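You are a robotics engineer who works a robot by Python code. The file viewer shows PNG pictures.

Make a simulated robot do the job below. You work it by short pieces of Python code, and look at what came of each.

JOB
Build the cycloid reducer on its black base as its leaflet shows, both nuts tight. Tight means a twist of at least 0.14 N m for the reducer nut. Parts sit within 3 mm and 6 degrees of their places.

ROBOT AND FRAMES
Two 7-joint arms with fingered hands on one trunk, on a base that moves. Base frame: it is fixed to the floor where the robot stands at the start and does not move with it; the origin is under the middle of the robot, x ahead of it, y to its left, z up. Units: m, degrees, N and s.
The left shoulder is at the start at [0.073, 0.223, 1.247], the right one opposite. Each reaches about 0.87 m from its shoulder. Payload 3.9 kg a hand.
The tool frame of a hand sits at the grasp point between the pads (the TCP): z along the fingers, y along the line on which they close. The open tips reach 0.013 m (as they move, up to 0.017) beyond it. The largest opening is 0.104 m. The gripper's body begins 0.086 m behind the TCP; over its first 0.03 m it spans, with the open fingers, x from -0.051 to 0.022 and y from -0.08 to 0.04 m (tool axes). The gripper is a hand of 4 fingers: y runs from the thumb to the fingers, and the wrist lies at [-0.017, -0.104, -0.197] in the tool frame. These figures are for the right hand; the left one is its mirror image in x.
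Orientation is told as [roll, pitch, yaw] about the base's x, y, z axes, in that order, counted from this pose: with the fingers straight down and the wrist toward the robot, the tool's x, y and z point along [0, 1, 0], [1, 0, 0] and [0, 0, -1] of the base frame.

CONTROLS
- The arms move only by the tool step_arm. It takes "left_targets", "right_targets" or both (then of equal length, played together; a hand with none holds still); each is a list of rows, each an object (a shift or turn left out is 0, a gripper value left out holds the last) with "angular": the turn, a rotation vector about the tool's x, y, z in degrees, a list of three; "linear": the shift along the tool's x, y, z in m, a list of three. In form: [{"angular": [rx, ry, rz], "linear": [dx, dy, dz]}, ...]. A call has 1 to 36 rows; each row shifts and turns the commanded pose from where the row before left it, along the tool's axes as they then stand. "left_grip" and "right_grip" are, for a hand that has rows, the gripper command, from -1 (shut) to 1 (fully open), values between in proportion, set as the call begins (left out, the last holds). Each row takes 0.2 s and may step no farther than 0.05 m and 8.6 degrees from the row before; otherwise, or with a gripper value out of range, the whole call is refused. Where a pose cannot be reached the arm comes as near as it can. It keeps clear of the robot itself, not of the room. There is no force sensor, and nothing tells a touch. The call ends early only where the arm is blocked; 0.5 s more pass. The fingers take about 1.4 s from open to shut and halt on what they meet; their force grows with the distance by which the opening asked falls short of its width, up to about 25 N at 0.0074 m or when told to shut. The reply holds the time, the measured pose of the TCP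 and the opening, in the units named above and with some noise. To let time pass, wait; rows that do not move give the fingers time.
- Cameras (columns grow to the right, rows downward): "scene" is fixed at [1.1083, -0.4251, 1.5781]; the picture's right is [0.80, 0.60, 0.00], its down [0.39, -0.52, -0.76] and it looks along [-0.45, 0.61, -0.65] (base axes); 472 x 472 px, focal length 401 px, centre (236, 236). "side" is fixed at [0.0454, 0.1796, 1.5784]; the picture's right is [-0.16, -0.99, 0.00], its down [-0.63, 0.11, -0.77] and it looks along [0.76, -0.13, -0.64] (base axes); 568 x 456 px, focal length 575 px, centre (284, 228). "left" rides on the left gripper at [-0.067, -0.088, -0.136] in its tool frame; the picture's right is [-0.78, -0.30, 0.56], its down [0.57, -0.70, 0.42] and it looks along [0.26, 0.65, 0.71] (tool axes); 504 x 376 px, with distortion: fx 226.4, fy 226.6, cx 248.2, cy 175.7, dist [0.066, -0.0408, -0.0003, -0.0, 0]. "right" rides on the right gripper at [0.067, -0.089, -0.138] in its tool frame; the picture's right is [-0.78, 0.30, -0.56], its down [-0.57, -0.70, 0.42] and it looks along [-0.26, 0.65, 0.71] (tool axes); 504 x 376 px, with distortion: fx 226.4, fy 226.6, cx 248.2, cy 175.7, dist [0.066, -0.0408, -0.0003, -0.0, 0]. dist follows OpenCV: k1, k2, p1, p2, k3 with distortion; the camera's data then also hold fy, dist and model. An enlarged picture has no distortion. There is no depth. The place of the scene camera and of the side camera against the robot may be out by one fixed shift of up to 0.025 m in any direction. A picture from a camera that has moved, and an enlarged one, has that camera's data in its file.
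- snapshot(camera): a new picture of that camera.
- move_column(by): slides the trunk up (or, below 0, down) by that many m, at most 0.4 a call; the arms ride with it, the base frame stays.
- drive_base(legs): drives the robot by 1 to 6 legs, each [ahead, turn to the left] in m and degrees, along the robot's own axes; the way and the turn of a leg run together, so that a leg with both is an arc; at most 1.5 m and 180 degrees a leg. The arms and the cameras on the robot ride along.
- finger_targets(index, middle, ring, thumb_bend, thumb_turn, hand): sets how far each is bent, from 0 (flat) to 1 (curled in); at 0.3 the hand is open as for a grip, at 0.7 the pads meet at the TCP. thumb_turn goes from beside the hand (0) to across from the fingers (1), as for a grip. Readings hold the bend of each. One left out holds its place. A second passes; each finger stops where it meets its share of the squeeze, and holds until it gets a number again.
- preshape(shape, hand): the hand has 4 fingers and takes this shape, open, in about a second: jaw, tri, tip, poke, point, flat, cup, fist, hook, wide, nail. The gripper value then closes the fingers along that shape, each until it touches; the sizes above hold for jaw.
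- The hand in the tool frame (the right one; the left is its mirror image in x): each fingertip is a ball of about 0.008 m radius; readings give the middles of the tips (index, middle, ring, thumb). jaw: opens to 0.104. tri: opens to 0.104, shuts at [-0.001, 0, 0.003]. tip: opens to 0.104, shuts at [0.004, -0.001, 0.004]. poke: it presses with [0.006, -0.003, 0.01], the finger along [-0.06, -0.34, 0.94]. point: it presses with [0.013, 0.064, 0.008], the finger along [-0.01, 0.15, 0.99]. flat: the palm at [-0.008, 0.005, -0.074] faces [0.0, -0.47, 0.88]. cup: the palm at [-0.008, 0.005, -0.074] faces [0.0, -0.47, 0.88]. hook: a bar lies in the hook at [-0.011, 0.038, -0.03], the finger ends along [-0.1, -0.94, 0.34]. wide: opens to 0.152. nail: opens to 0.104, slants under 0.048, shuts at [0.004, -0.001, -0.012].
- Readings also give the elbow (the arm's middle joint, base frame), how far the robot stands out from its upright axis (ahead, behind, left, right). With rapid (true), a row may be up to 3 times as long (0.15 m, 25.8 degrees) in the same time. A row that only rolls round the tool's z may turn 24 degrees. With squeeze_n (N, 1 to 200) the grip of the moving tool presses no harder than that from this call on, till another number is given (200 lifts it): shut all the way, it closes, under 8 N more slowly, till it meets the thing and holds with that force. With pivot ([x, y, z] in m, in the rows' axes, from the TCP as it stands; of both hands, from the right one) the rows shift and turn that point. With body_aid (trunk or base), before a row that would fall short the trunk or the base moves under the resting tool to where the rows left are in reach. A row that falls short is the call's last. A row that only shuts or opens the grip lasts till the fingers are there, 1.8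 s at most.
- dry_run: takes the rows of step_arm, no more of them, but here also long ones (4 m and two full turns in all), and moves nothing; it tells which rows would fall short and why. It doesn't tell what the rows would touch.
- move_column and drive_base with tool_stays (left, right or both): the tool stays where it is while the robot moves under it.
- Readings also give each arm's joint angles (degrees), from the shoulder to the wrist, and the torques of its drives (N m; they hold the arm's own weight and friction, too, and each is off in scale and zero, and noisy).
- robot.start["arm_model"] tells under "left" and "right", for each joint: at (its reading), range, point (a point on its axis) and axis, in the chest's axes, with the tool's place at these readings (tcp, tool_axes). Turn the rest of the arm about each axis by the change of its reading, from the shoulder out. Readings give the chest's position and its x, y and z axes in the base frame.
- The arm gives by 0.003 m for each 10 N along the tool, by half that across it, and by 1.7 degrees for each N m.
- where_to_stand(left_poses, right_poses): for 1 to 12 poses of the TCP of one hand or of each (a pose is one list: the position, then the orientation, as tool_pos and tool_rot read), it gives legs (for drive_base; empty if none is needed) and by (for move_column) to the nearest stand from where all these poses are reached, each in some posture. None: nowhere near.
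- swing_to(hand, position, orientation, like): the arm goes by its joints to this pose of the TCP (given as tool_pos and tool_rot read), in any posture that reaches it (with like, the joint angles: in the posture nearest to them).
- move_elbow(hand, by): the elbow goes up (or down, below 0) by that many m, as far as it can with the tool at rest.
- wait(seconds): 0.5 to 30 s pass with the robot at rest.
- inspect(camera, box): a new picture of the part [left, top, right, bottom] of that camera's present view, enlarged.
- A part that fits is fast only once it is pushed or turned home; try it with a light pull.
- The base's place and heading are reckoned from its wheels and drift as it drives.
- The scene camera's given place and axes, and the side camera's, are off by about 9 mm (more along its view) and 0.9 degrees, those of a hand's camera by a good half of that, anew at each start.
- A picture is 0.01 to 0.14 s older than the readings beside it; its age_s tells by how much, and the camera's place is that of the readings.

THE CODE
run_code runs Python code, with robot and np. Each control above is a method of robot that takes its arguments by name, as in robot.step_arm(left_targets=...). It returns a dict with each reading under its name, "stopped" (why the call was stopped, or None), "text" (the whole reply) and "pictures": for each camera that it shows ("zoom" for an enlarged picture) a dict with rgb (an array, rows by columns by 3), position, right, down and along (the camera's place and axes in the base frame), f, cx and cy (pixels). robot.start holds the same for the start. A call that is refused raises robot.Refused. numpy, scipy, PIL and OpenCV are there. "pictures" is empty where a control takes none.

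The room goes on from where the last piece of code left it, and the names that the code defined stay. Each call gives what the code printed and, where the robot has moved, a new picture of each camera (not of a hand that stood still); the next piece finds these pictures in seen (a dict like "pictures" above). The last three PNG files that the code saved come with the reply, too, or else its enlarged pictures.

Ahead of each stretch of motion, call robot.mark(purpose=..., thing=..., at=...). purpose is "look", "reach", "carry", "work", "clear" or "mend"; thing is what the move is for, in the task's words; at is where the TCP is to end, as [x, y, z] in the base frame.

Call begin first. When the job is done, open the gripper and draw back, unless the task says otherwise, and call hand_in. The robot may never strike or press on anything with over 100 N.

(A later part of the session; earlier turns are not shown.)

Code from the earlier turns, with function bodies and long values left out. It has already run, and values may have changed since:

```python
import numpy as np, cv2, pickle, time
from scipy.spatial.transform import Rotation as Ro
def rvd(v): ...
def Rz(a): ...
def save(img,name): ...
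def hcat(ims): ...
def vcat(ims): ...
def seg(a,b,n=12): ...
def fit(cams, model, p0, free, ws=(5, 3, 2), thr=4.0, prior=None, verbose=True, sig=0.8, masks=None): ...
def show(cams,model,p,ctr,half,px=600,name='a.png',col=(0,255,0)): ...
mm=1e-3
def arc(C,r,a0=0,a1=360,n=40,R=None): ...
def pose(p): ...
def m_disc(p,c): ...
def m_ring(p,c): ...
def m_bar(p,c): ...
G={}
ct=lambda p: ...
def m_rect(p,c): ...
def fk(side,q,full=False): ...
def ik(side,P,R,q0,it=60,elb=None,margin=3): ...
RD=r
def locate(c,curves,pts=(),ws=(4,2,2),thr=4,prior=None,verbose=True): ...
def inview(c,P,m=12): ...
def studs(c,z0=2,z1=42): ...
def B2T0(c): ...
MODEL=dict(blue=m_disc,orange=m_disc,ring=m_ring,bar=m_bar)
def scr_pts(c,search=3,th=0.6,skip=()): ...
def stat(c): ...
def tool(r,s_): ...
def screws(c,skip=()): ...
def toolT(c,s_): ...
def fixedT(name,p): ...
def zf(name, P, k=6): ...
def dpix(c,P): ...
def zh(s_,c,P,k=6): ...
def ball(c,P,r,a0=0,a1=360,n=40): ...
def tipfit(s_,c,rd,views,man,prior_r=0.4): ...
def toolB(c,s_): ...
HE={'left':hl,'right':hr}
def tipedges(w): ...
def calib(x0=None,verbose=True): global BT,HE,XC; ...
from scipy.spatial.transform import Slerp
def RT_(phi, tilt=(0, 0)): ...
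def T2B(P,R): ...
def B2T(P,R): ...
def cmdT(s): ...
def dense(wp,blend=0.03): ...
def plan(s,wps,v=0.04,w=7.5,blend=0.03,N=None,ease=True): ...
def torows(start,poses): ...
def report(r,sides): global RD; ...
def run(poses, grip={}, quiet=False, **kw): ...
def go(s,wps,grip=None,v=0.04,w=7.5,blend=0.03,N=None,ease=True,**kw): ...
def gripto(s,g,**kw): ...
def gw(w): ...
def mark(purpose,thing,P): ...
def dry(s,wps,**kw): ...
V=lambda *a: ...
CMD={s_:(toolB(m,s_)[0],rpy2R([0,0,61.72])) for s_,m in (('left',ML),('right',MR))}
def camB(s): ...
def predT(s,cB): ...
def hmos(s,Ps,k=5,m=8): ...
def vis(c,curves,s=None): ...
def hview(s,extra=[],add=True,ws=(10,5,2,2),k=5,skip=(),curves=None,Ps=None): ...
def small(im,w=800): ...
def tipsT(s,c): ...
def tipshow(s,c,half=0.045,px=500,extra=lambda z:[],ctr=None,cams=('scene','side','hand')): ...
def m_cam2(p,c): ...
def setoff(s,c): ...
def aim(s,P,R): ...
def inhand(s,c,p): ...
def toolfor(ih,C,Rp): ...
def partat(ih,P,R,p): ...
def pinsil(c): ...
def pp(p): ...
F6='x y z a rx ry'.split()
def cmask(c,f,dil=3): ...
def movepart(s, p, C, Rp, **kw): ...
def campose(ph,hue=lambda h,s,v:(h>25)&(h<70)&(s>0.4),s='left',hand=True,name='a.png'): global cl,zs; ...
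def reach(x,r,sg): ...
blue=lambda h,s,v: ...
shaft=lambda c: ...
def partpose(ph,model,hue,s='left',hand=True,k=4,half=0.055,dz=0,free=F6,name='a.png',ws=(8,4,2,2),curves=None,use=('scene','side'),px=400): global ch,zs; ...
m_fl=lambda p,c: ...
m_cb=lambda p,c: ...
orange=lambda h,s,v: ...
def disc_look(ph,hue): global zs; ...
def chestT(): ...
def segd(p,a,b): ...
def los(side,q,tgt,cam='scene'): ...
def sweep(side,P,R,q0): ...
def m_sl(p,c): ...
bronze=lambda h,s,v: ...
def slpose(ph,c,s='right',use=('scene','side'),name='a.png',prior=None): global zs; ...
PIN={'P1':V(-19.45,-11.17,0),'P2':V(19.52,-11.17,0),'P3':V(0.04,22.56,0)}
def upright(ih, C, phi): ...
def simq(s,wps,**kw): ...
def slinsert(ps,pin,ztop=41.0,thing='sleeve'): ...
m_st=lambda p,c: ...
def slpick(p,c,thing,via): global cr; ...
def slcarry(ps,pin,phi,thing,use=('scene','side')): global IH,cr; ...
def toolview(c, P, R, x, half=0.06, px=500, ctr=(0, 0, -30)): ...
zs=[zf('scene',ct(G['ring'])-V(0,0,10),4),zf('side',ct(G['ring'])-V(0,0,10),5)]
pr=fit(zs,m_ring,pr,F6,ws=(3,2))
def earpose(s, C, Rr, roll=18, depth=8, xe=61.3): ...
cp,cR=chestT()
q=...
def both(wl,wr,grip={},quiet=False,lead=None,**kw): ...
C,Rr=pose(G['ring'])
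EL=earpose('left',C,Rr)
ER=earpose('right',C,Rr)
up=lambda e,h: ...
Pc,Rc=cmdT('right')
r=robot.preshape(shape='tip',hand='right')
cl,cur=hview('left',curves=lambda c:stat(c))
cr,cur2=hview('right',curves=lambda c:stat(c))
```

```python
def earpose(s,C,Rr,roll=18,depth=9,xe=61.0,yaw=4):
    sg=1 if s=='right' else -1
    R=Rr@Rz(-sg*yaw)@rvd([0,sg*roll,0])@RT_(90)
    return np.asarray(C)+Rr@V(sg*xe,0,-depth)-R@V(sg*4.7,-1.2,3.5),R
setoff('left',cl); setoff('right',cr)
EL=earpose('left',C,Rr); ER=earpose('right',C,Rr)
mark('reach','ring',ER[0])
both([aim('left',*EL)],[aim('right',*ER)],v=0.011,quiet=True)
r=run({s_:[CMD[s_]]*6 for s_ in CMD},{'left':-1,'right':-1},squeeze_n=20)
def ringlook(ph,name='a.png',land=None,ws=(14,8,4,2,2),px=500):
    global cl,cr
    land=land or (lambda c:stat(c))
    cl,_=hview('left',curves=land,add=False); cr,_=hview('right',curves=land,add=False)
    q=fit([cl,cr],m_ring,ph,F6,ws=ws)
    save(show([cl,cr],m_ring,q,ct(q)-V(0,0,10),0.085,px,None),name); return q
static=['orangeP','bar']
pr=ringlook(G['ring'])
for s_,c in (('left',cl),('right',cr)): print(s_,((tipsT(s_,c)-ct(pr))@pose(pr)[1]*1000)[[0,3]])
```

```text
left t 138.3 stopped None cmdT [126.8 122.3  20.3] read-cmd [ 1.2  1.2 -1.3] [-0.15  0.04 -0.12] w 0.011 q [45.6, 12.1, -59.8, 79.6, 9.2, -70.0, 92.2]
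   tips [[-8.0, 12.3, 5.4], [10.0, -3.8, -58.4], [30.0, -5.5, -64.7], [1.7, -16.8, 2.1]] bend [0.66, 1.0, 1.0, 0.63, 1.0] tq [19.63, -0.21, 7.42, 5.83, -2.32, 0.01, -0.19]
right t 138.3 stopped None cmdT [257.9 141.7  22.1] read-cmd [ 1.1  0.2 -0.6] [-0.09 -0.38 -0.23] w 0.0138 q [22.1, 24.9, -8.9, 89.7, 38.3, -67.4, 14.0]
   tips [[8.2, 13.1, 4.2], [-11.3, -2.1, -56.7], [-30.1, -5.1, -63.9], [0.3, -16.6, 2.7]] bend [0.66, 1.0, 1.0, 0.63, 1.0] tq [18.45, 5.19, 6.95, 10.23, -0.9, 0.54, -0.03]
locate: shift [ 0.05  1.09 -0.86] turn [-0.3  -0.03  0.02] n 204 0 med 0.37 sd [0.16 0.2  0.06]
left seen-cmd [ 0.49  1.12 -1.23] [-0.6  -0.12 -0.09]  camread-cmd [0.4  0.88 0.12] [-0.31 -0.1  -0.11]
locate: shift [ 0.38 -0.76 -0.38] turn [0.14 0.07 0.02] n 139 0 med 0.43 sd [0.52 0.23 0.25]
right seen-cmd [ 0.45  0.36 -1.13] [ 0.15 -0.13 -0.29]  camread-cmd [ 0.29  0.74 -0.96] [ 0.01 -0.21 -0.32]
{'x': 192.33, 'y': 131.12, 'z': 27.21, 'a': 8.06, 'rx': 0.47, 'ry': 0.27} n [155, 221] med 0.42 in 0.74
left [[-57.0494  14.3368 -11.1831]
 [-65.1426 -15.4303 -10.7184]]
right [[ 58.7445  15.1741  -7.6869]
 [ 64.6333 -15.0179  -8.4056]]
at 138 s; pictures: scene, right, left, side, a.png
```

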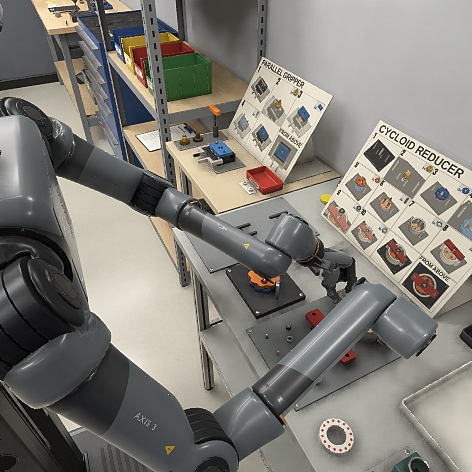

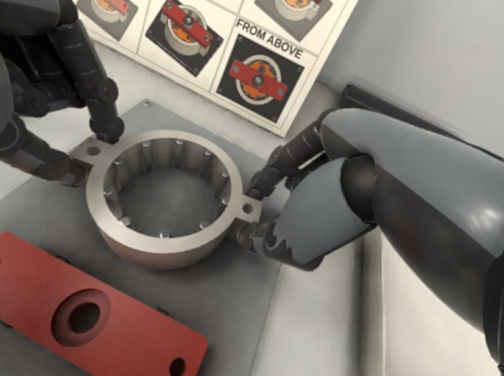

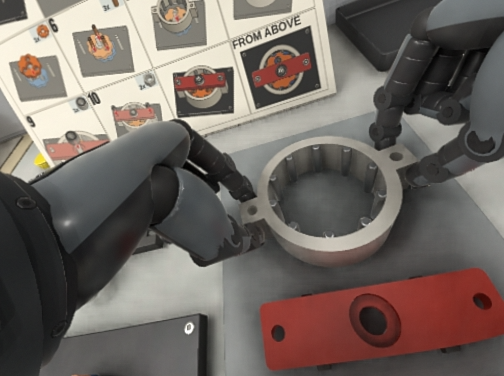

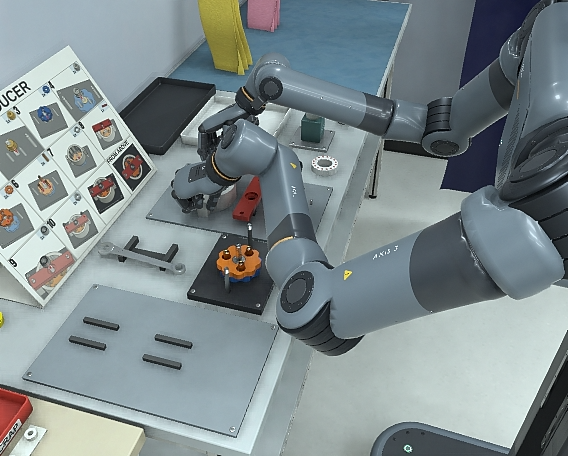

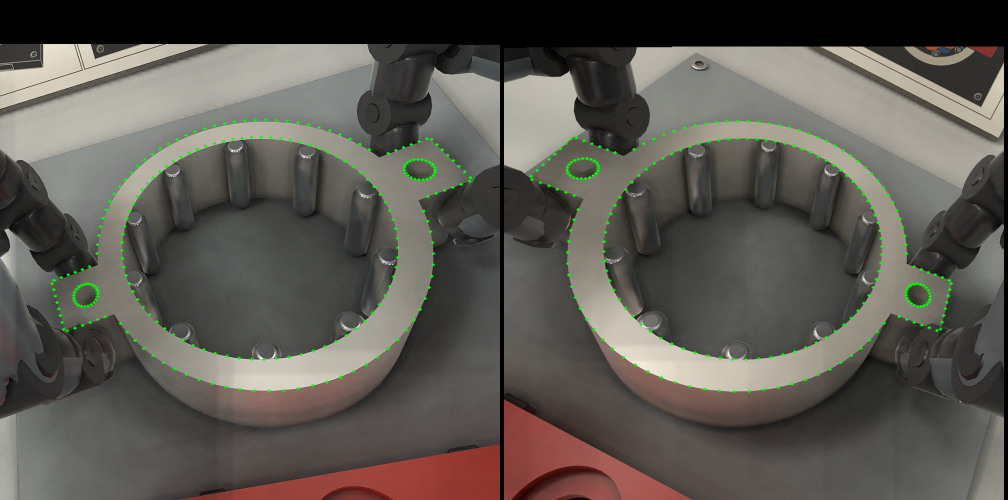

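```python
def plates(c):
    L=m_rect(dict(x=195.1,y=65.0,z=-9.3,a=0,L=99.9,w=165),c)+m_rect(dict(x=-195.1,y=65.0,z=-9.3,a=0,L=99.9,w=165),c)+m_rect(dict(x=0,y=0,z=-1.3,a=0,L=79.75,w=64.85),c)
    out=[]
    for l in L:
        l=seg(l[0],l[-1],60)
        out+=[l[i:i+10] for i in range(0,60,10)]
    return out
land=lambda c:stat(c)+plates(c)
def rigid(p,C,Rp): return [movepart(s_,p,C,Rp) for s_ in ('left','right')]
P0={s_:cmdT(s_) for s_ in CMD}
mark('carry','ring',P0['right'][0]+V(0,0,25))
both([up(P0['left'],25)],[up(P0['right'],25)],v=0.006)
pr=ringlook(dict(pr,z=51),land=land)
for s_,c in (('left',cl),('right',cr)): print(s_,((tipsT(s_,c)-ct(pr))@pose(pr)[1]*1000)[[0,3]])
```

```text
left t 140.1 stopped None cmdT [126.8 122.3  45.3] read-cmd [ 1.4  0.4 -1.3] [-0.25  0.01 -0.12] w 0.0109 q [46.3, 12.7, -58.0, 82.7, 10.3, -73.4, 90.8]
   tips [[-8.0, 12.3, 5.4], [10.0, -3.8, -58.4], [30.0, -5.5, -64.7], [-0.6, -18.0, 3.5]] bend [0.66, 1.0, 1.0, 0.63, 1.0] tq [20.87, 0.88, 8.07, 6.02, -2.35, -0.14, -0.21]
right t 140.1 stopped None cmdT [257.9 141.7  47.1] read-cmd [ 0.2  0.2 -3.3] [-0.2  -0.19 -0.13] w 0.0137 q [23.0, 25.7, -8.2, 92.1, 38.9, -70.6, 15.3]
   tips [[7.7, 12.6, 4.2], [-11.3, -2.1, -56.7], [-30.1, -5.1, -63.9], [0.3, -16.6, 2.7]] bend [0.66, 1.0, 1.0, 0.63, 1.0] tq [20.47, 7.04, 8.81, 10.4, -1.23, 0.71, -0.11]
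locate: shift [-1.23 -0.85 -1.89] turn [-0.08 -0.03 -0.03] n 387 0 med 0.29 sd [0.09 0.09 0.06]
left seen-cmd [-0.01  0.09 -2.  ] [-0.38 -0.12 -0.16]  camread-cmd [1.08 1.15 0.04] [-0.29 -0.09 -0.13]
locate: shift [0.29 0.35 0.7 ] turn [-0.07 -0.   -0.04] n 235 0 med 0.39 sd [0.15 0.14 0.14]
right seen-cmd [ 0.28  0.04 -3.6 ] [-0.26 -0.14 -0.19]  camread-cmd [-0.07 -0.12 -4.18] [-0.19 -0.14 -0.15]
{'x': 192.21, 'y': 130.24, 'z': 50.3, 'a': 8.26, 'rx': 0.43, 'ry': 0.6} n [213, 213] med 0.27 in 0.98
left [[-57.3157  14.4585 -10.3239]
 [-62.8502 -16.2945 -10.6071]]
right [[ 59.2953  14.9528  -8.146 ]
 [ 64.694  -14.7186  -8.4786]]
at 140 s; pictures: scene, right, left, side, a.png
```

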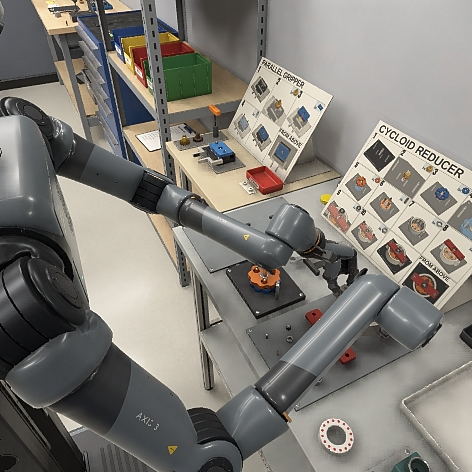

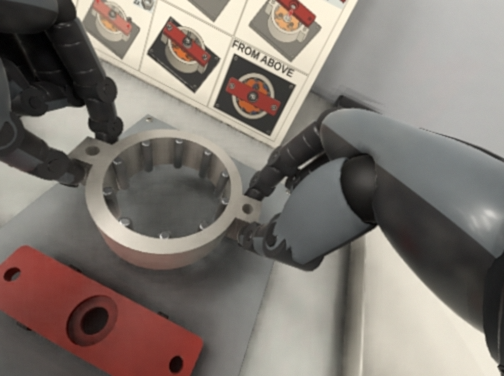

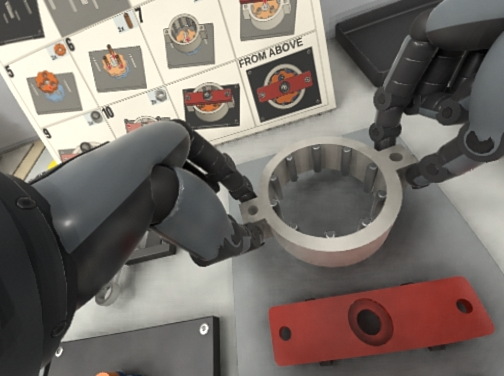

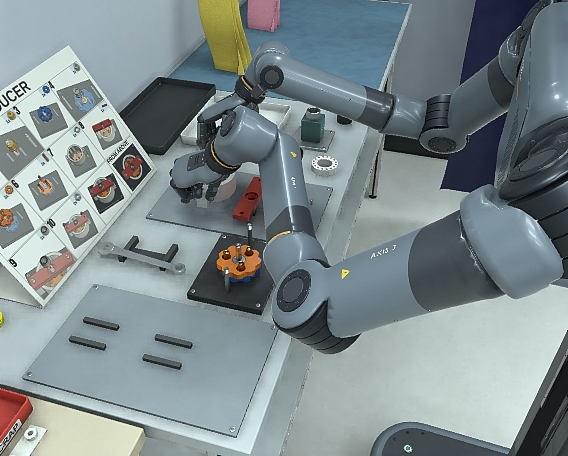

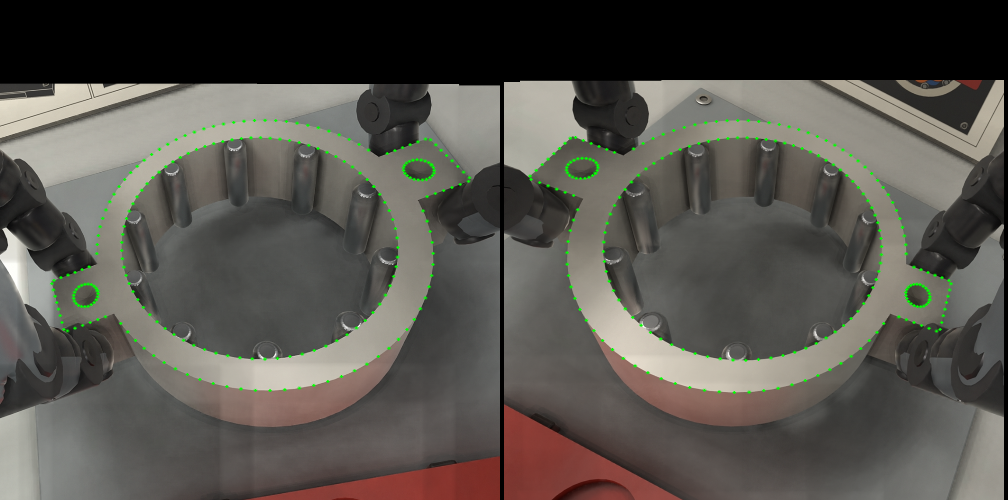

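```python
def carry2(p,wps,v=0.03,w=4,blend=0.025,**kw):
    C0,R0_=pose(p); rel={s_:((cmdT(s_)[0]-C0)@R0_,R0_.T@cmdT(s_)[1]) for s_ in ('left','right')}
    CMD['obj']=T2B(C0,R0_); path_=plan('obj',wps,v,w,blend); CMD.pop('obj')
    return run({s_:[(P+R@rel[s_][0],R@rel[s_][1]) for P,R in path_] for s_ in rel},**kw)
mark('carry','ring',earpose('right',V(0,0,95),Rz(0))[0])
carry2(pr,[(V(185,125,108),Rz(7.5)),(V(0,0,110),Rz(0)),(V(0,0,95),Rz(0))],blend=0.02)
land=lambda c:m_bar(G['bar'],c)+plates(c)+studs(c)
pr=ringlook(dict(pr,x=0,y=0,z=95,a=0,rx=0,ry=0),land=land)
for s_,c in (('left',cl),('right',cr)): print(s_,((tipsT(s_,c)-ct(pr))@pose(pr)[1]*1000)[[0,3]])
```

```text
left t 143.1 stopped None cmdT [-65.8   1.5  89.4] read-cmd [ 0.5 -0.1  1.2] [-0.08 -0.05  0.04] w 0.0104 q [17.1, 47.9, -41.7, 132.7, 18.3, -75.4, 77.4]
   tips [[-8.0, 12.3, 5.4], [10.0, -3.8, -58.4], [30.0, -5.5, -64.7], [-0.6, -18.0, 3.5]] bend [0.66, 1.0, 1.0, 0.63, 1.0] tq [13.67, 6.04, 9.01, 5.5, -2.48, 0.14, -0.19]
right t 143.1 stopped None cmdT [66.7  1.8 92.4] read-cmd [-0.1 -0.1 -3.8] [-0.05 -0.11 -0.16] w 0.0136 q [10.2, 15.0, -33.1, 124.8, 4.9, -86.4, 50.0]
   tips [[7.7, 12.6, 4.2], [-11.3, -2.1, -56.7], [-30.1, -5.1, -63.9], [-1.0, -17.0, 3.3]] bend [0.67, 1.0, 1.0, 0.63, 1.0] tq [13.11, 0.02, 6.28, 10.53, -1.5, 0.38, -0.08]
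locate: shift [ 1.27  0.71 -2.03] turn [-0.11  0.01  0.19] n 500 0 med 0.25 sd [0.15 0.09 0.09]
left seen-cmd [-0.92  0.36 -0.61] [-0.17 -0.19  0.34]  camread-cmd [-1.86  0.06  1.6 ] [-0.05 -0.19  0.15]
locate: shift [-1.36  1.48 -0.46] turn [-0.1  -0.08 -0.17] n 464 0 med 0.19 sd [0.1  0.09 0.08]
right seen-cmd [-0.74  0.89 -3.44] [-0.16 -0.12 -0.3 ]  camread-cmd [ 0.14 -0.24 -2.88] [-0.07 -0.04 -0.13]
{'x': -0.88, 'y': 0.44, 'z': 95.76, 'a': 0.32, 'rx': 0.42, 'ry': 0.67} n [217, 216] med 0.37 in 0.86
left [[-57.2927  14.6308 -10.4025]
 [-62.7248 -16.1408 -10.6493]]
right [[ 59.3163  15.0595  -8.1544]
 [ 65.5333 -15.155   -9.1986]]
at 143 s; pictures: scene, right, left, side, a.png
```

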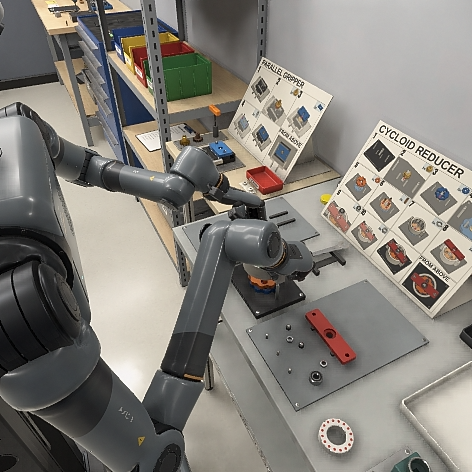

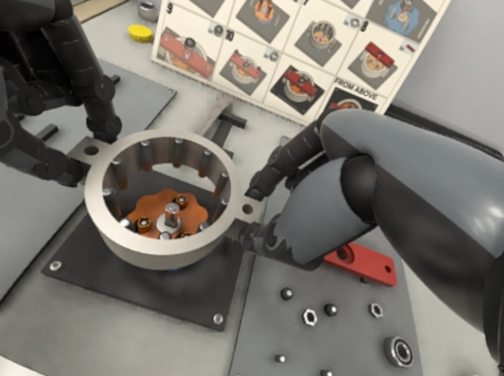

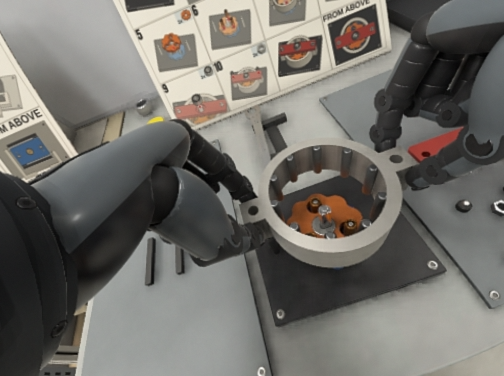

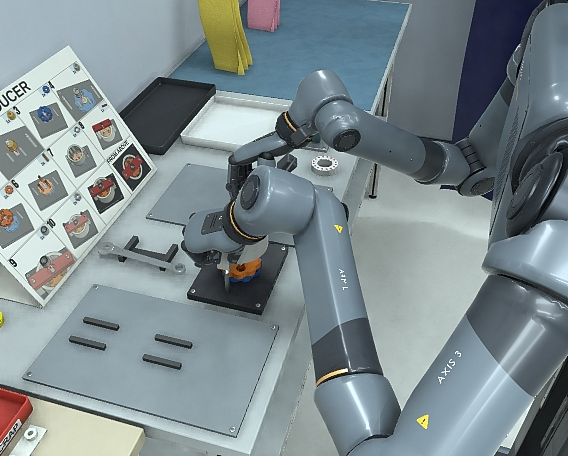

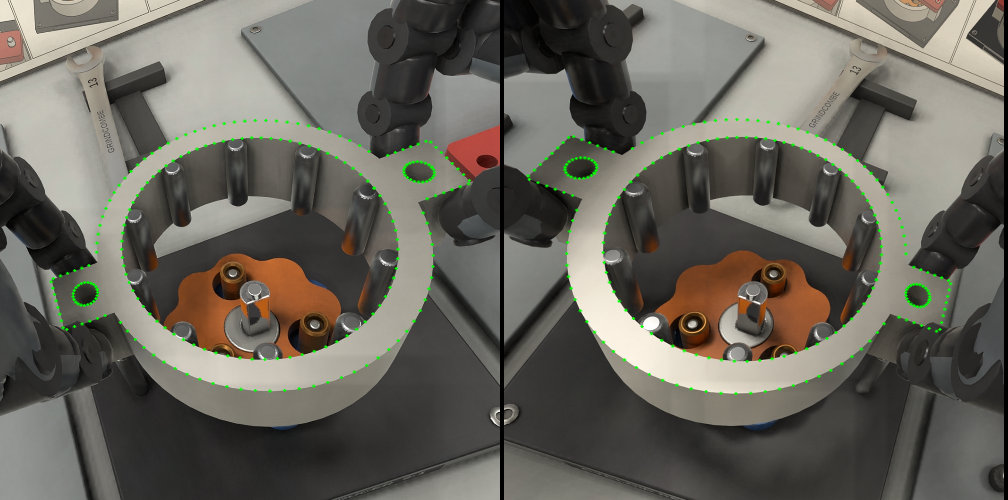

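```python
land=lambda c:m_bar(G['bar'],c)+plates(c)+studs(c)+m_disc(G['orangeP'],c)
mark('carry','ring',earpose('right',V(0,0,91),Rz(0))[0])
carry2(pr,[(V(0.05,0.1,91.2),Rz(0))],v=0.002,w=0.5)
pr=ringlook(dict(pr,x=0,y=0,z=91.2,a=0,rx=0,ry=0),land=land,px=400)
for c in (cl,cr): fit([c],m_ring,pr,F6,ws=(2,2))
```

```text
left t 144.1 stopped None cmdT [-64.8   1.5  84. ] read-cmd [ 0.7  0.3 -0.5] [ 0.18  0.   -0.03] w 0.0104 q [16.7, 47.7, -41.9, 132.1, 18.3, -74.3, 77.1]
   tips [[-8.0, 12.3, 5.4], [10.0, -3.8, -58.4], [30.0, -5.5, -64.7], [-0.6, -18.0, 3.5]] bend [0.66, 1.0, 1.0, 0.63, 1.0] tq [12.13, 5.13, 8.56, 5.52, -2.58, 0.12, -0.18]
right t 144.1 stopped None cmdT [67.6  1.1 88.6] read-cmd [ 0.7  1.4 -1.9] [-0.05  0.18  0.06] w 0.0136 q [10.2, 15.1, -33.1, 124.5, 4.8, -86.6, 50.1]
   tips [[7.7, 12.6, 4.2], [-11.3, -2.1, -56.7], [-30.1, -5.1, -63.9], [-1.0, -17.0, 3.3]] bend [0.67, 1.0, 1.0, 0.63, 1.0] tq [13.4, 0.11, 6.19, 10.49, -1.55, 0.4, -0.09]
locate: shift [ 0.77 -0.16 -1.81] turn [-0.03  0.01 -0.09] n 697 0 med 0.25 sd [0.12 0.08 0.07]
left seen-cmd [-0.96  0.42 -0.38] [0.1  0.06 0.03]  camread-cmd [-1.85  0.62  1.47] [0.12 0.05 0.12]
locate: shift [0.04 0.66 0.75] turn [-0.06 -0.09 -0.03] n 654 0 med 0.21 sd [0.07 0.07 0.06]
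right seen-cmd [-0.56  1.04 -2.44] [-0.06  0.17 -0.13]  camread-cmd [-0.88  0.55 -3.15] [-0.01  0.27 -0.1 ]
{'x': 0.04, 'y': 0.17, 'z': 91.78, 'a': 0.08, 'rx': 0.27, 'ry': -0.43} n [224, 222] med 0.25 in 0.96
{'x': 0.09, 'y': 0.23, 'z': 91.65, 'a': 0.09, 'rx': 0.38, 'ry': -0.44} n [224] med 0.27 in 0.98
{'x': 0.02, 'y': 0.18, 'z': 91.78, 'a': 0.06, 'rx': 0.28, 'ry': -0.44} n [221] med 0.22 in 1.0
at 144 s; pictures: scene, left, side, a.png
```

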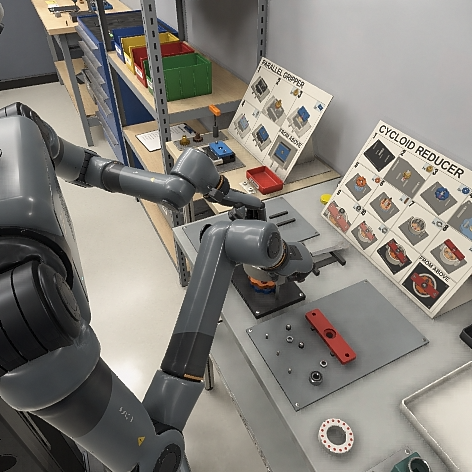

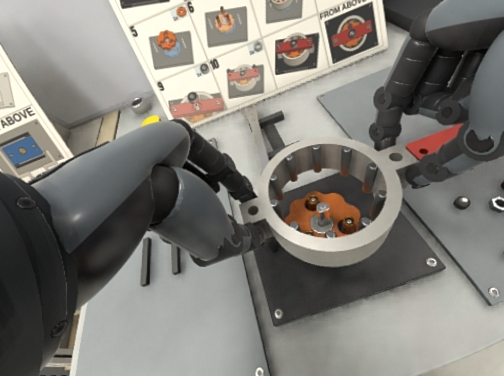

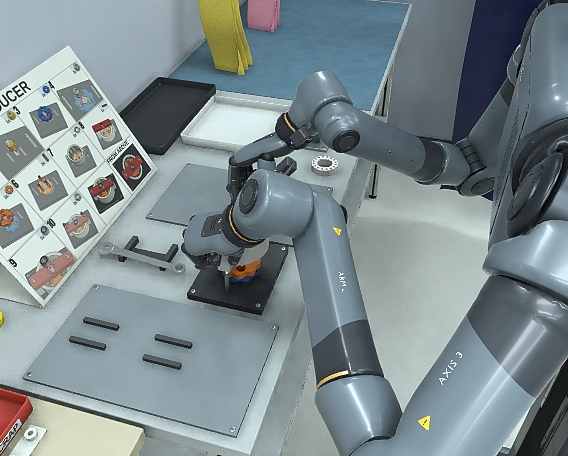

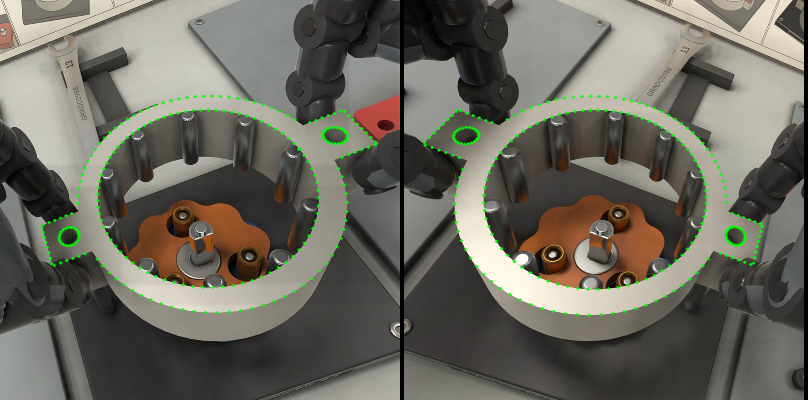

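```python
mark('carry','ring',earpose('right',V(0,0,63),Rz(0))[0])
q=dict(pr,rx=0.25,ry=-0.25)
carry2(q,[(V(0.05,0.1,90.8),Rz(0)),(V(0.05,0.1,63),Rz(0))],v=0.0035,w=0.5,blend=0.0004)
land=lambda c:m_bar(G['bar'],c)+plates(c)
pr=ringlook(dict(pr,x=0,y=0,z=63.5,a=0,rx=0,ry=0),land=land,px=400)
```

```text
left t 146.7 stopped None cmdT [-64.8   1.5  55.5] read-cmd [-0.1  0.3 -0.8] [ 0.02 -0.07  0.35] w 0.0104 q [14.7, 46.9, -43.8, 129.3, 15.3, -71.0, 77.0]
   tips [[-8.0, 12.3, 5.4], [10.0, -3.8, -58.4], [30.0, -5.5, -64.7], [-0.6, -18.0, 3.5]] bend [0.66, 1.0, 1.0, 0.63, 1.0] tq [11.51, 6.35, 8.26, 5.75, -2.18, -0.02, -0.35]
right t 146.7 stopped None cmdT [67.6  0.9 59.5] read-cmd [ 0.3  0.7 -2.5] [ 0.   -0.05 -0.15] w 0.0136 q [7.5, 15.6, -34.4, 122.0, 3.2, -81.8, 50.3]
   tips [[7.7, 12.6, 4.2], [-11.3, -2.1, -56.7], [-30.1, -5.1, -63.9], [-1.0, -17.0, 3.3]] bend [0.67, 1.0, 1.0, 0.63, 1.0] tq [12.41, 0.16, 6.18, 10.92, -1.5, 0.48, -0.04]
locate: shift [-0.42  0.16 -1.82] turn [0.   0.   0.05] n 438 0 med 0.25 sd [0.12 0.07 0.08]
left seen-cmd [-1.5  -0.12 -0.09] [-0.06  0.06  0.28]  camread-cmd [-0.98 -0.27  1.73] [-0.07  0.05  0.23]
locate: shift [-0.09  0.7   0.34] turn [-0.07 -0.14 -0.03] n 383 0 med 0.22 sd [0.09 0.07 0.07]
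right seen-cmd [-0.89  1.13 -1.99] [ 0.04 -0.04 -0.24]  camread-cmd [-1.2   0.64 -2.3 ] [ 0.11  0.09 -0.21]
{'x': -0.25, 'y': -0.14, 'z': 63.21, 'a': 0.26, 'rx': 0.45, 'ry': -0.14} n [219, 223] med 0.41 in 0.89
at 147 s; pictures: scene, right, left, side, a.png
```

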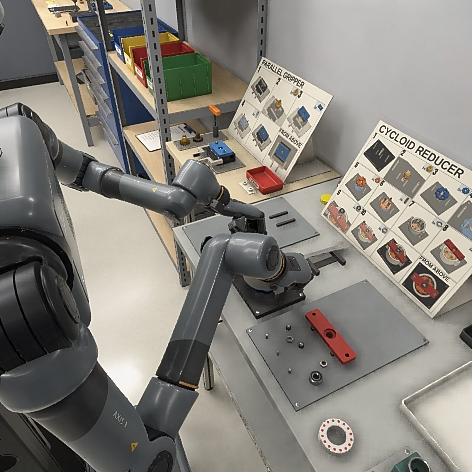

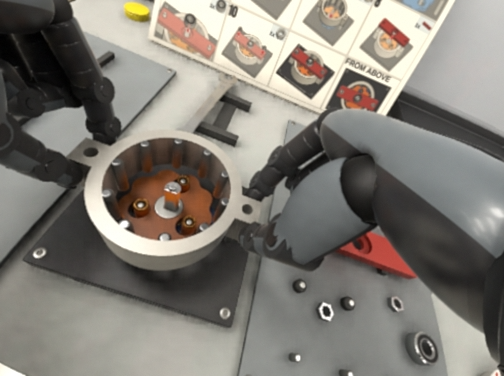

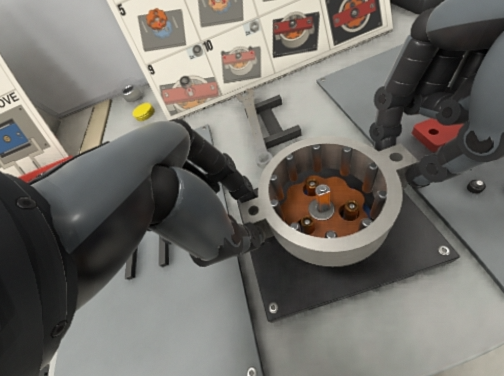

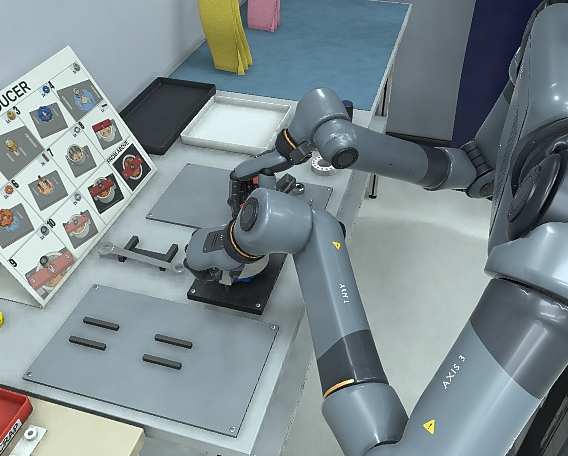

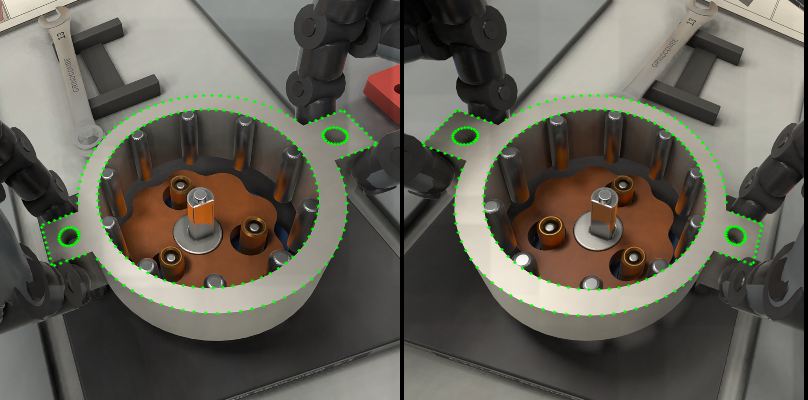

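```python
mark('carry','ring',earpose('right',V(0,0,55),Rz(0))[0])
q=dict(pr,rx=0.3,ry=-0.1,a=0.15)
carry2(q,[(V(0.05,0.05,62),Rz(0)),(V(0.05,0.05,55),Rz(0))],v=0.0025,w=0.5,blend=0.0004)
def ringquick(ph):
    global cl
    cl,_=hview('left',curves=land,add=False)
    q=fit([cl],m_ring,ph,F6,ws=(20,12,6,3,2)); save(show([cl],m_ring,q,ct(q)-V(0,0,10),0.075,500,None),'a.png'); return q
pr=ringquick(dict(pr,x=0,y=0,z=55.5,a=0,rx=0,ry=0))
```

```text
left t 148.0 stopped None cmdT [-64.5   1.8  47.4] read-cmd [ 1.  -0.6 -0.8] [0.2  0.22 0.19] w 0.0104 q [14.4, 46.5, -44.4, 128.2, 14.7, -70.0, 76.7]
   tips [[-8.0, 12.3, 5.4], [10.0, -3.8, -58.4], [30.0, -5.5, -64.7], [-0.6, -18.0, 3.5]] bend [0.66, 1.0, 1.0, 0.63, 1.0] tq [13.05, 5.58, 7.9, 6.27, -2.15, 0.21, -0.22]
right t 148.0 stopped None cmdT [67.9  0.9 51.2] read-cmd [ 0.  1. -2.] [-0.17  0.18 -0.11] w 0.0138 q [7.1, 15.5, -34.3, 120.9, 3.5, -80.6, 50.3]
   tips [[7.7, 12.6, 4.2], [-11.3, -2.1, -56.7], [-30.1, -5.1, -63.9], [-1.0, -17.0, 3.3]] bend [0.67, 1.0, 1.0, 0.63, 1.0] tq [13.37, 0.22, 6.62, 11.38, -1.55, 0.56, -0.04]
locate: shift [-0.82 -0.34  1.8 ] turn [-0.11 -0.15 -0.06] n 287 0 med 0.25 sd [0.18 0.1  0.12]
left seen-cmd [-1.14 -0.61  3.03] [-0.03 -0.07  0.18]  camread-cmd [-0.85  0.    1.47] [0.08 0.08 0.24]
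{'x': 0.55, 'y': -0.16, 'z': 57.96, 'a': 0.33, 'rx': -0.1, 'ry': -0.13} n [218] med 0.2 in 0.96
at 148 s; pictures: scene, right, left, side, a.png
```

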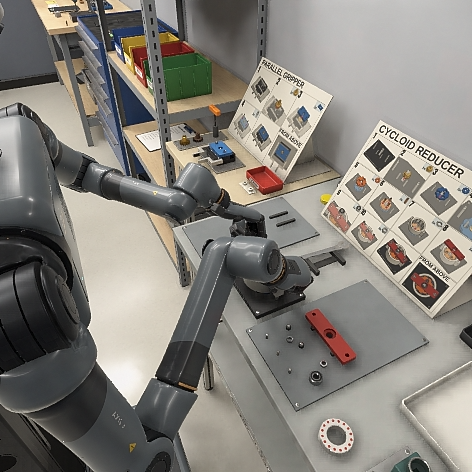

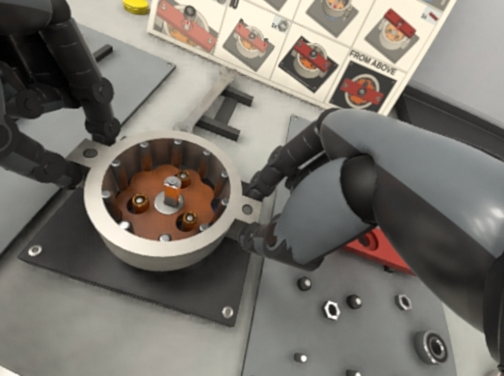

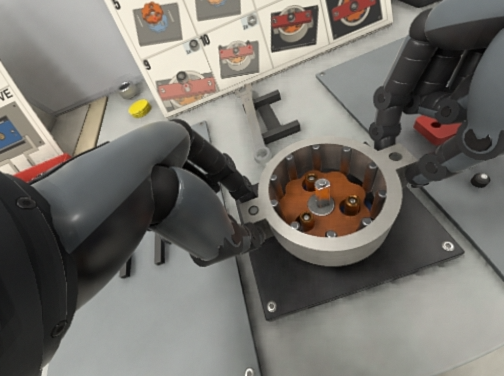

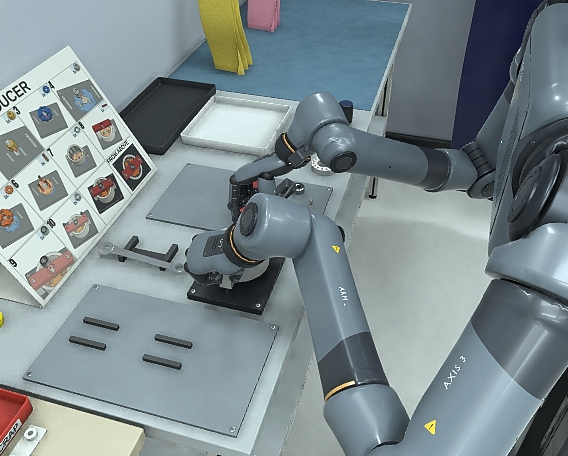

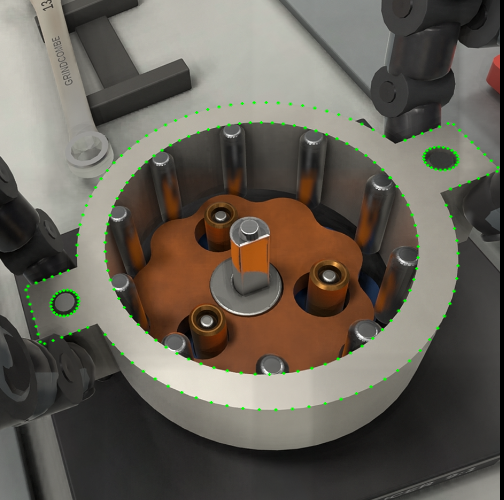

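```python
def tops(c): return [arc(V(0,0.03,56.8),2.3*mm,n=16)]+[arc(v+V(0,0,33.0),1.45*mm,n=12) for v in PIN.values()]
land=lambda c:m_bar(G['bar'],c)+m_disc(G['orangeP'],c)[0:1]+m_disc(G['orangeP'],c)[2:]+tops(c)
calib(XC,verbose=0); print(np.round(XC,2))
pr=ringquick(dict(pr,x=0,y=0,z=55.5,a=0,rx=0,ry=0))
```

```text
[ -0.43   7.74   0.8   -2.15  -0.02  -0.05   0.03   3.39   3.27  -3.67 -10.03 -10.29   0.25  -0.04   0.2    1.38  -3.93   3.12   0.26   0.58   0.09]
locate: shift [-0.92 -1.19 -1.35] turn [0.23 0.03 0.  ] n 279 0 med 0.44 sd [0.14 0.11 0.13]
left seen-cmd [-1.86 -0.55  0.5 ] [0.31 0.11 0.24]  camread-cmd [-0.85  0.    1.47] [0.08 0.08 0.24]
{'x': 0.0, 'y': -0.15, 'z': 54.36, 'a': 0.4, 'rx': 0.24, 'ry': 0.1} n [220] med 0.21 in 0.95
at 148 s; pictures: a.png
```

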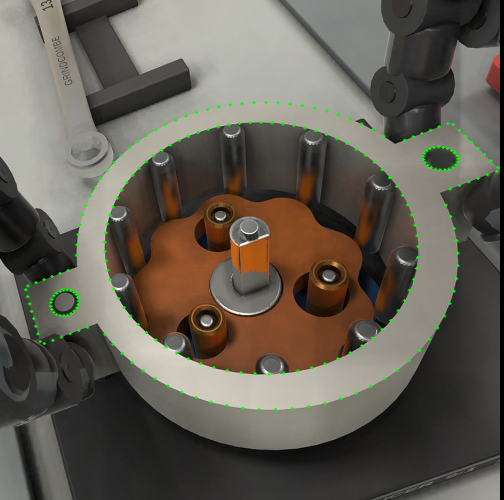

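```python
mark('carry','ring',earpose('right',V(0,0,42),Rz(0))[0])
q=dict(pr,rx=0.1,ry=0,a=0.2,x=0,y=0)
carry2(q,[(V(0,0.05,42),Rz(0))],v=0.003,w=0.5)
pr=ringquick(dict(pr,x=0,y=0,z=42.5,a=0,rx=0,ry=0))
```

```text
left t 149.8 stopped None cmdT [-64.4   2.2  34.4] read-cmd [-0.2 -0.9 -0.3] [0.2  0.21 0.39] w 0.0104 q [14.0, 46.5, -45.7, 126.6, 13.4, -68.0, 77.3]
   tips [[-8.0, 12.3, 5.4], [10.0, -3.8, -58.4], [30.0, -5.5, -64.7], [-0.6, -18.0, 3.5]] bend [0.66, 1.0, 1.0, 0.63, 1.0] tq [12.52, 4.12, 7.93, 6.44, -2.31, 0.31, -0.14]
right t 149.8 stopped None cmdT [68.   0.9 38.2] read-cmd [-1.4  0.9 -1.3] [0.03 0.18 0.09] w 0.0138 q [6.0, 15.7, -34.8, 119.9, 2.8, -78.6, 50.4]
   tips [[7.7, 12.6, 4.2], [-11.3, -2.1, -56.7], [-30.1, -5.1, -63.9], [-1.0, -17.0, 3.3]] bend [0.67, 1.0, 1.0, 0.63, 1.0] tq [12.42, -0.17, 5.56, 11.66, -1.39, 0.57, -0.05]
locate: shift [-1.02 -0.35 -0.19] turn [ 0.04  0.07 -0.03] n 292 0 med 0.48 sd [0.13 0.09 0.14]
left seen-cmd [-1.8  -0.24 -0.01] [0.08 0.05 0.33]  camread-cmd [-0.64 -0.02  0.09] [ 0.04 -0.02  0.36]
{'x': -0.12, 'y': -0.14, 'z': 42.13, 'a': -0.04, 'rx': 0.22, 'ry': -0.61} n [206] med 0.22 in 0.95
at 150 s; pictures: scene, right, left, side, a.png
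```

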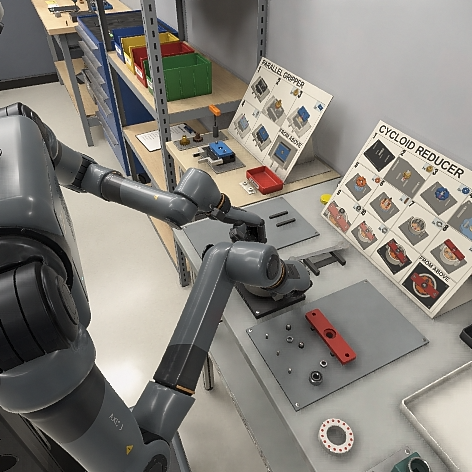

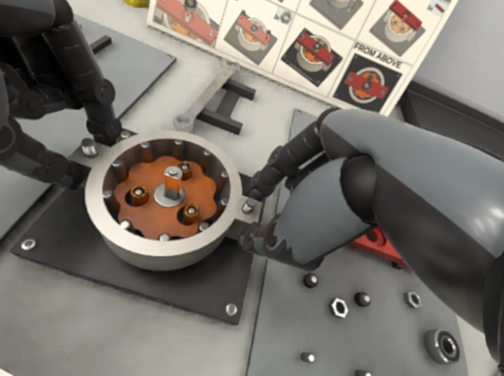

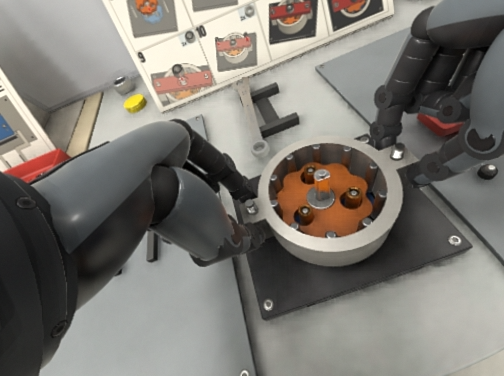

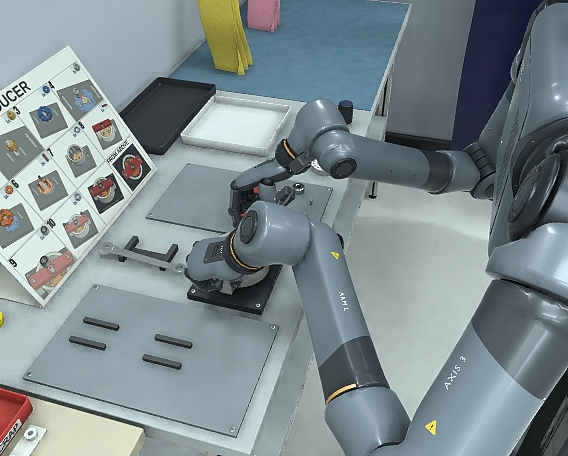

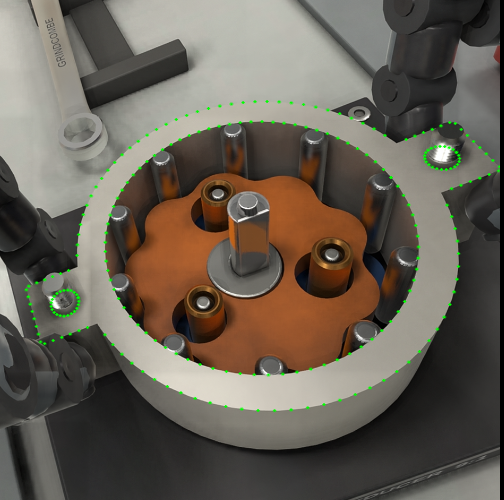

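```python
mark('work','ring',earpose('right',V(0,0,35),Rz(0))[0])
q=dict(pr,rx=0.1,ry=-0.3,a=0,x=0,y=0)
carry2(q,[(V(0,0.0,33.2),Rz(0))],v=0.003,w=0.5)
P0={s_:cmdT(s_) for s_ in ('left','right')}
mark('clear','ring',P0['right'][0]+V(20,0,60))
run({s_:[CMD[s_]] for s_ in P0},{'left':gw(40),'right':gw(40)},quiet=True)
p=G['bar']; Rg=RT_(90); Pt=V(p['x'],p['y'],60)-Rg@V(-1,0,0)
mark('reach','red bar',Pt)
both([(P0['left'][0]+V(-12,0,55),P0['left'][1]),(V(-230,-40,105),RT_(85)),(V(-400,-80,90),RT_(80))],[(P0['right'][0]+V(12,0,55),P0['right'][1]),(Pt+V(-30,-10,25),Rg),(Pt,Rg)],v=0.042,blend=0.025,quiet=True)
r=robot.preshape(shape='tri',hand='right')
go('right',[(Pt-V(0,0,25),Rg)],grip=gw(52),v=0.012,N=5)
zs=[zf('scene',V(0,0,25),5),zf('side',V(0,0,25),5)]
G['ringP']=fit(zs,m_ring,dict(pr,x=0,y=0,z=35,a=0,rx=0,ry=0),F6,ws=(8,4,2,2)); MODEL['ringP']=m_ring
static=['ringP','bar']
cr,cur=hview('right',curves=lambda c:m_ring(G['ringP'],c)+m_bar(G['bar'],c))
save(hcat([show(zs,m_ring,G['ringP'],V(0,0,25),0.075,450,None),tipshow('right',cr,0.06,450,cams=('side',))]),'a.png')
```

```text
left t 151.1 stopped None cmdT [-64.4   2.2  25.8] read-cmd [-1.2 -0.7  1.9] [-0.11 -0.01  0.29] w 0.0103 q [13.8, 46.3, -46.0, 125.9, 13.3, -67.5, 77.1]
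   tips [[-8.0, 12.3, 5.4], [10.0, -3.8, -58.4], [30.0, -5.5, -64.7], [-0.6, -18.0, 3.5]] bend [0.66, 1.0, 1.0, 0.63, 1.0] tq [10.99, 4.13, 6.84, 6.55, -1.75, 0.04, -0.23]
right t 151.1 stopped None cmdT [68.   0.9 28.9] read-cmd [ 0.2  0.9 -0.9] [ 0.14  0.07 -0.22] w 0.0136 q [5.4, 15.7, -35.0, 119.0, 2.3, -77.2, 50.5]
   tips [[7.7, 12.6, 4.2], [-11.3, -2.1, -56.7], [-29.7, -3.6, -64.6], [-1.0, -17.0, 3.3]] bend [0.67, 1.0, 1.0, 0.63, 1.0] tq [11.44, -0.32, 5.45, 9.73, -1.29, 0.27, -0.12]
right t 158.5 stopped None cmdT [194.2  45.   35. ] read-cmd [ 1.8  1.  -1.1] [-0.22 -0.05 -0.08] w 0.0506 q [10.9, 26.5, -26.5, 114.6, 9.0, -79.1, 34.9]
   tips [[9.5, 32.3, 4.3], [-10.2, 33.1, 1.7], [-30.4, -6.7, -53.9], [0.2, -34.1, 4.1]] bend [0.5, 0.51, 0.95, 0.5, 1.0] tq [13.88, 1.8, 6.31, 9.75, -0.94, 0.48, 0.08]
{'x': 0.03, 'y': -0.12, 'z': 34.93, 'a': 0.22, 'rx': -0.03, 'ry': 0.02} n [99, 228] med 0.11 in 0.96
locate: shift [-0.49  0.32  0.65] turn [ 0.01 -0.02  0.04] n 219 0 med 0.26 sd [0.2  0.08 0.1 ]
right seen-cmd [ 0.74  0.94 -1.8 ] [-0.09  0.04 -0.07]  camread-cmd [ 1.26  0.54 -2.49] [-0.1   0.06 -0.11]
at 158 s; pictures: scene, right, left, side, a.png
```

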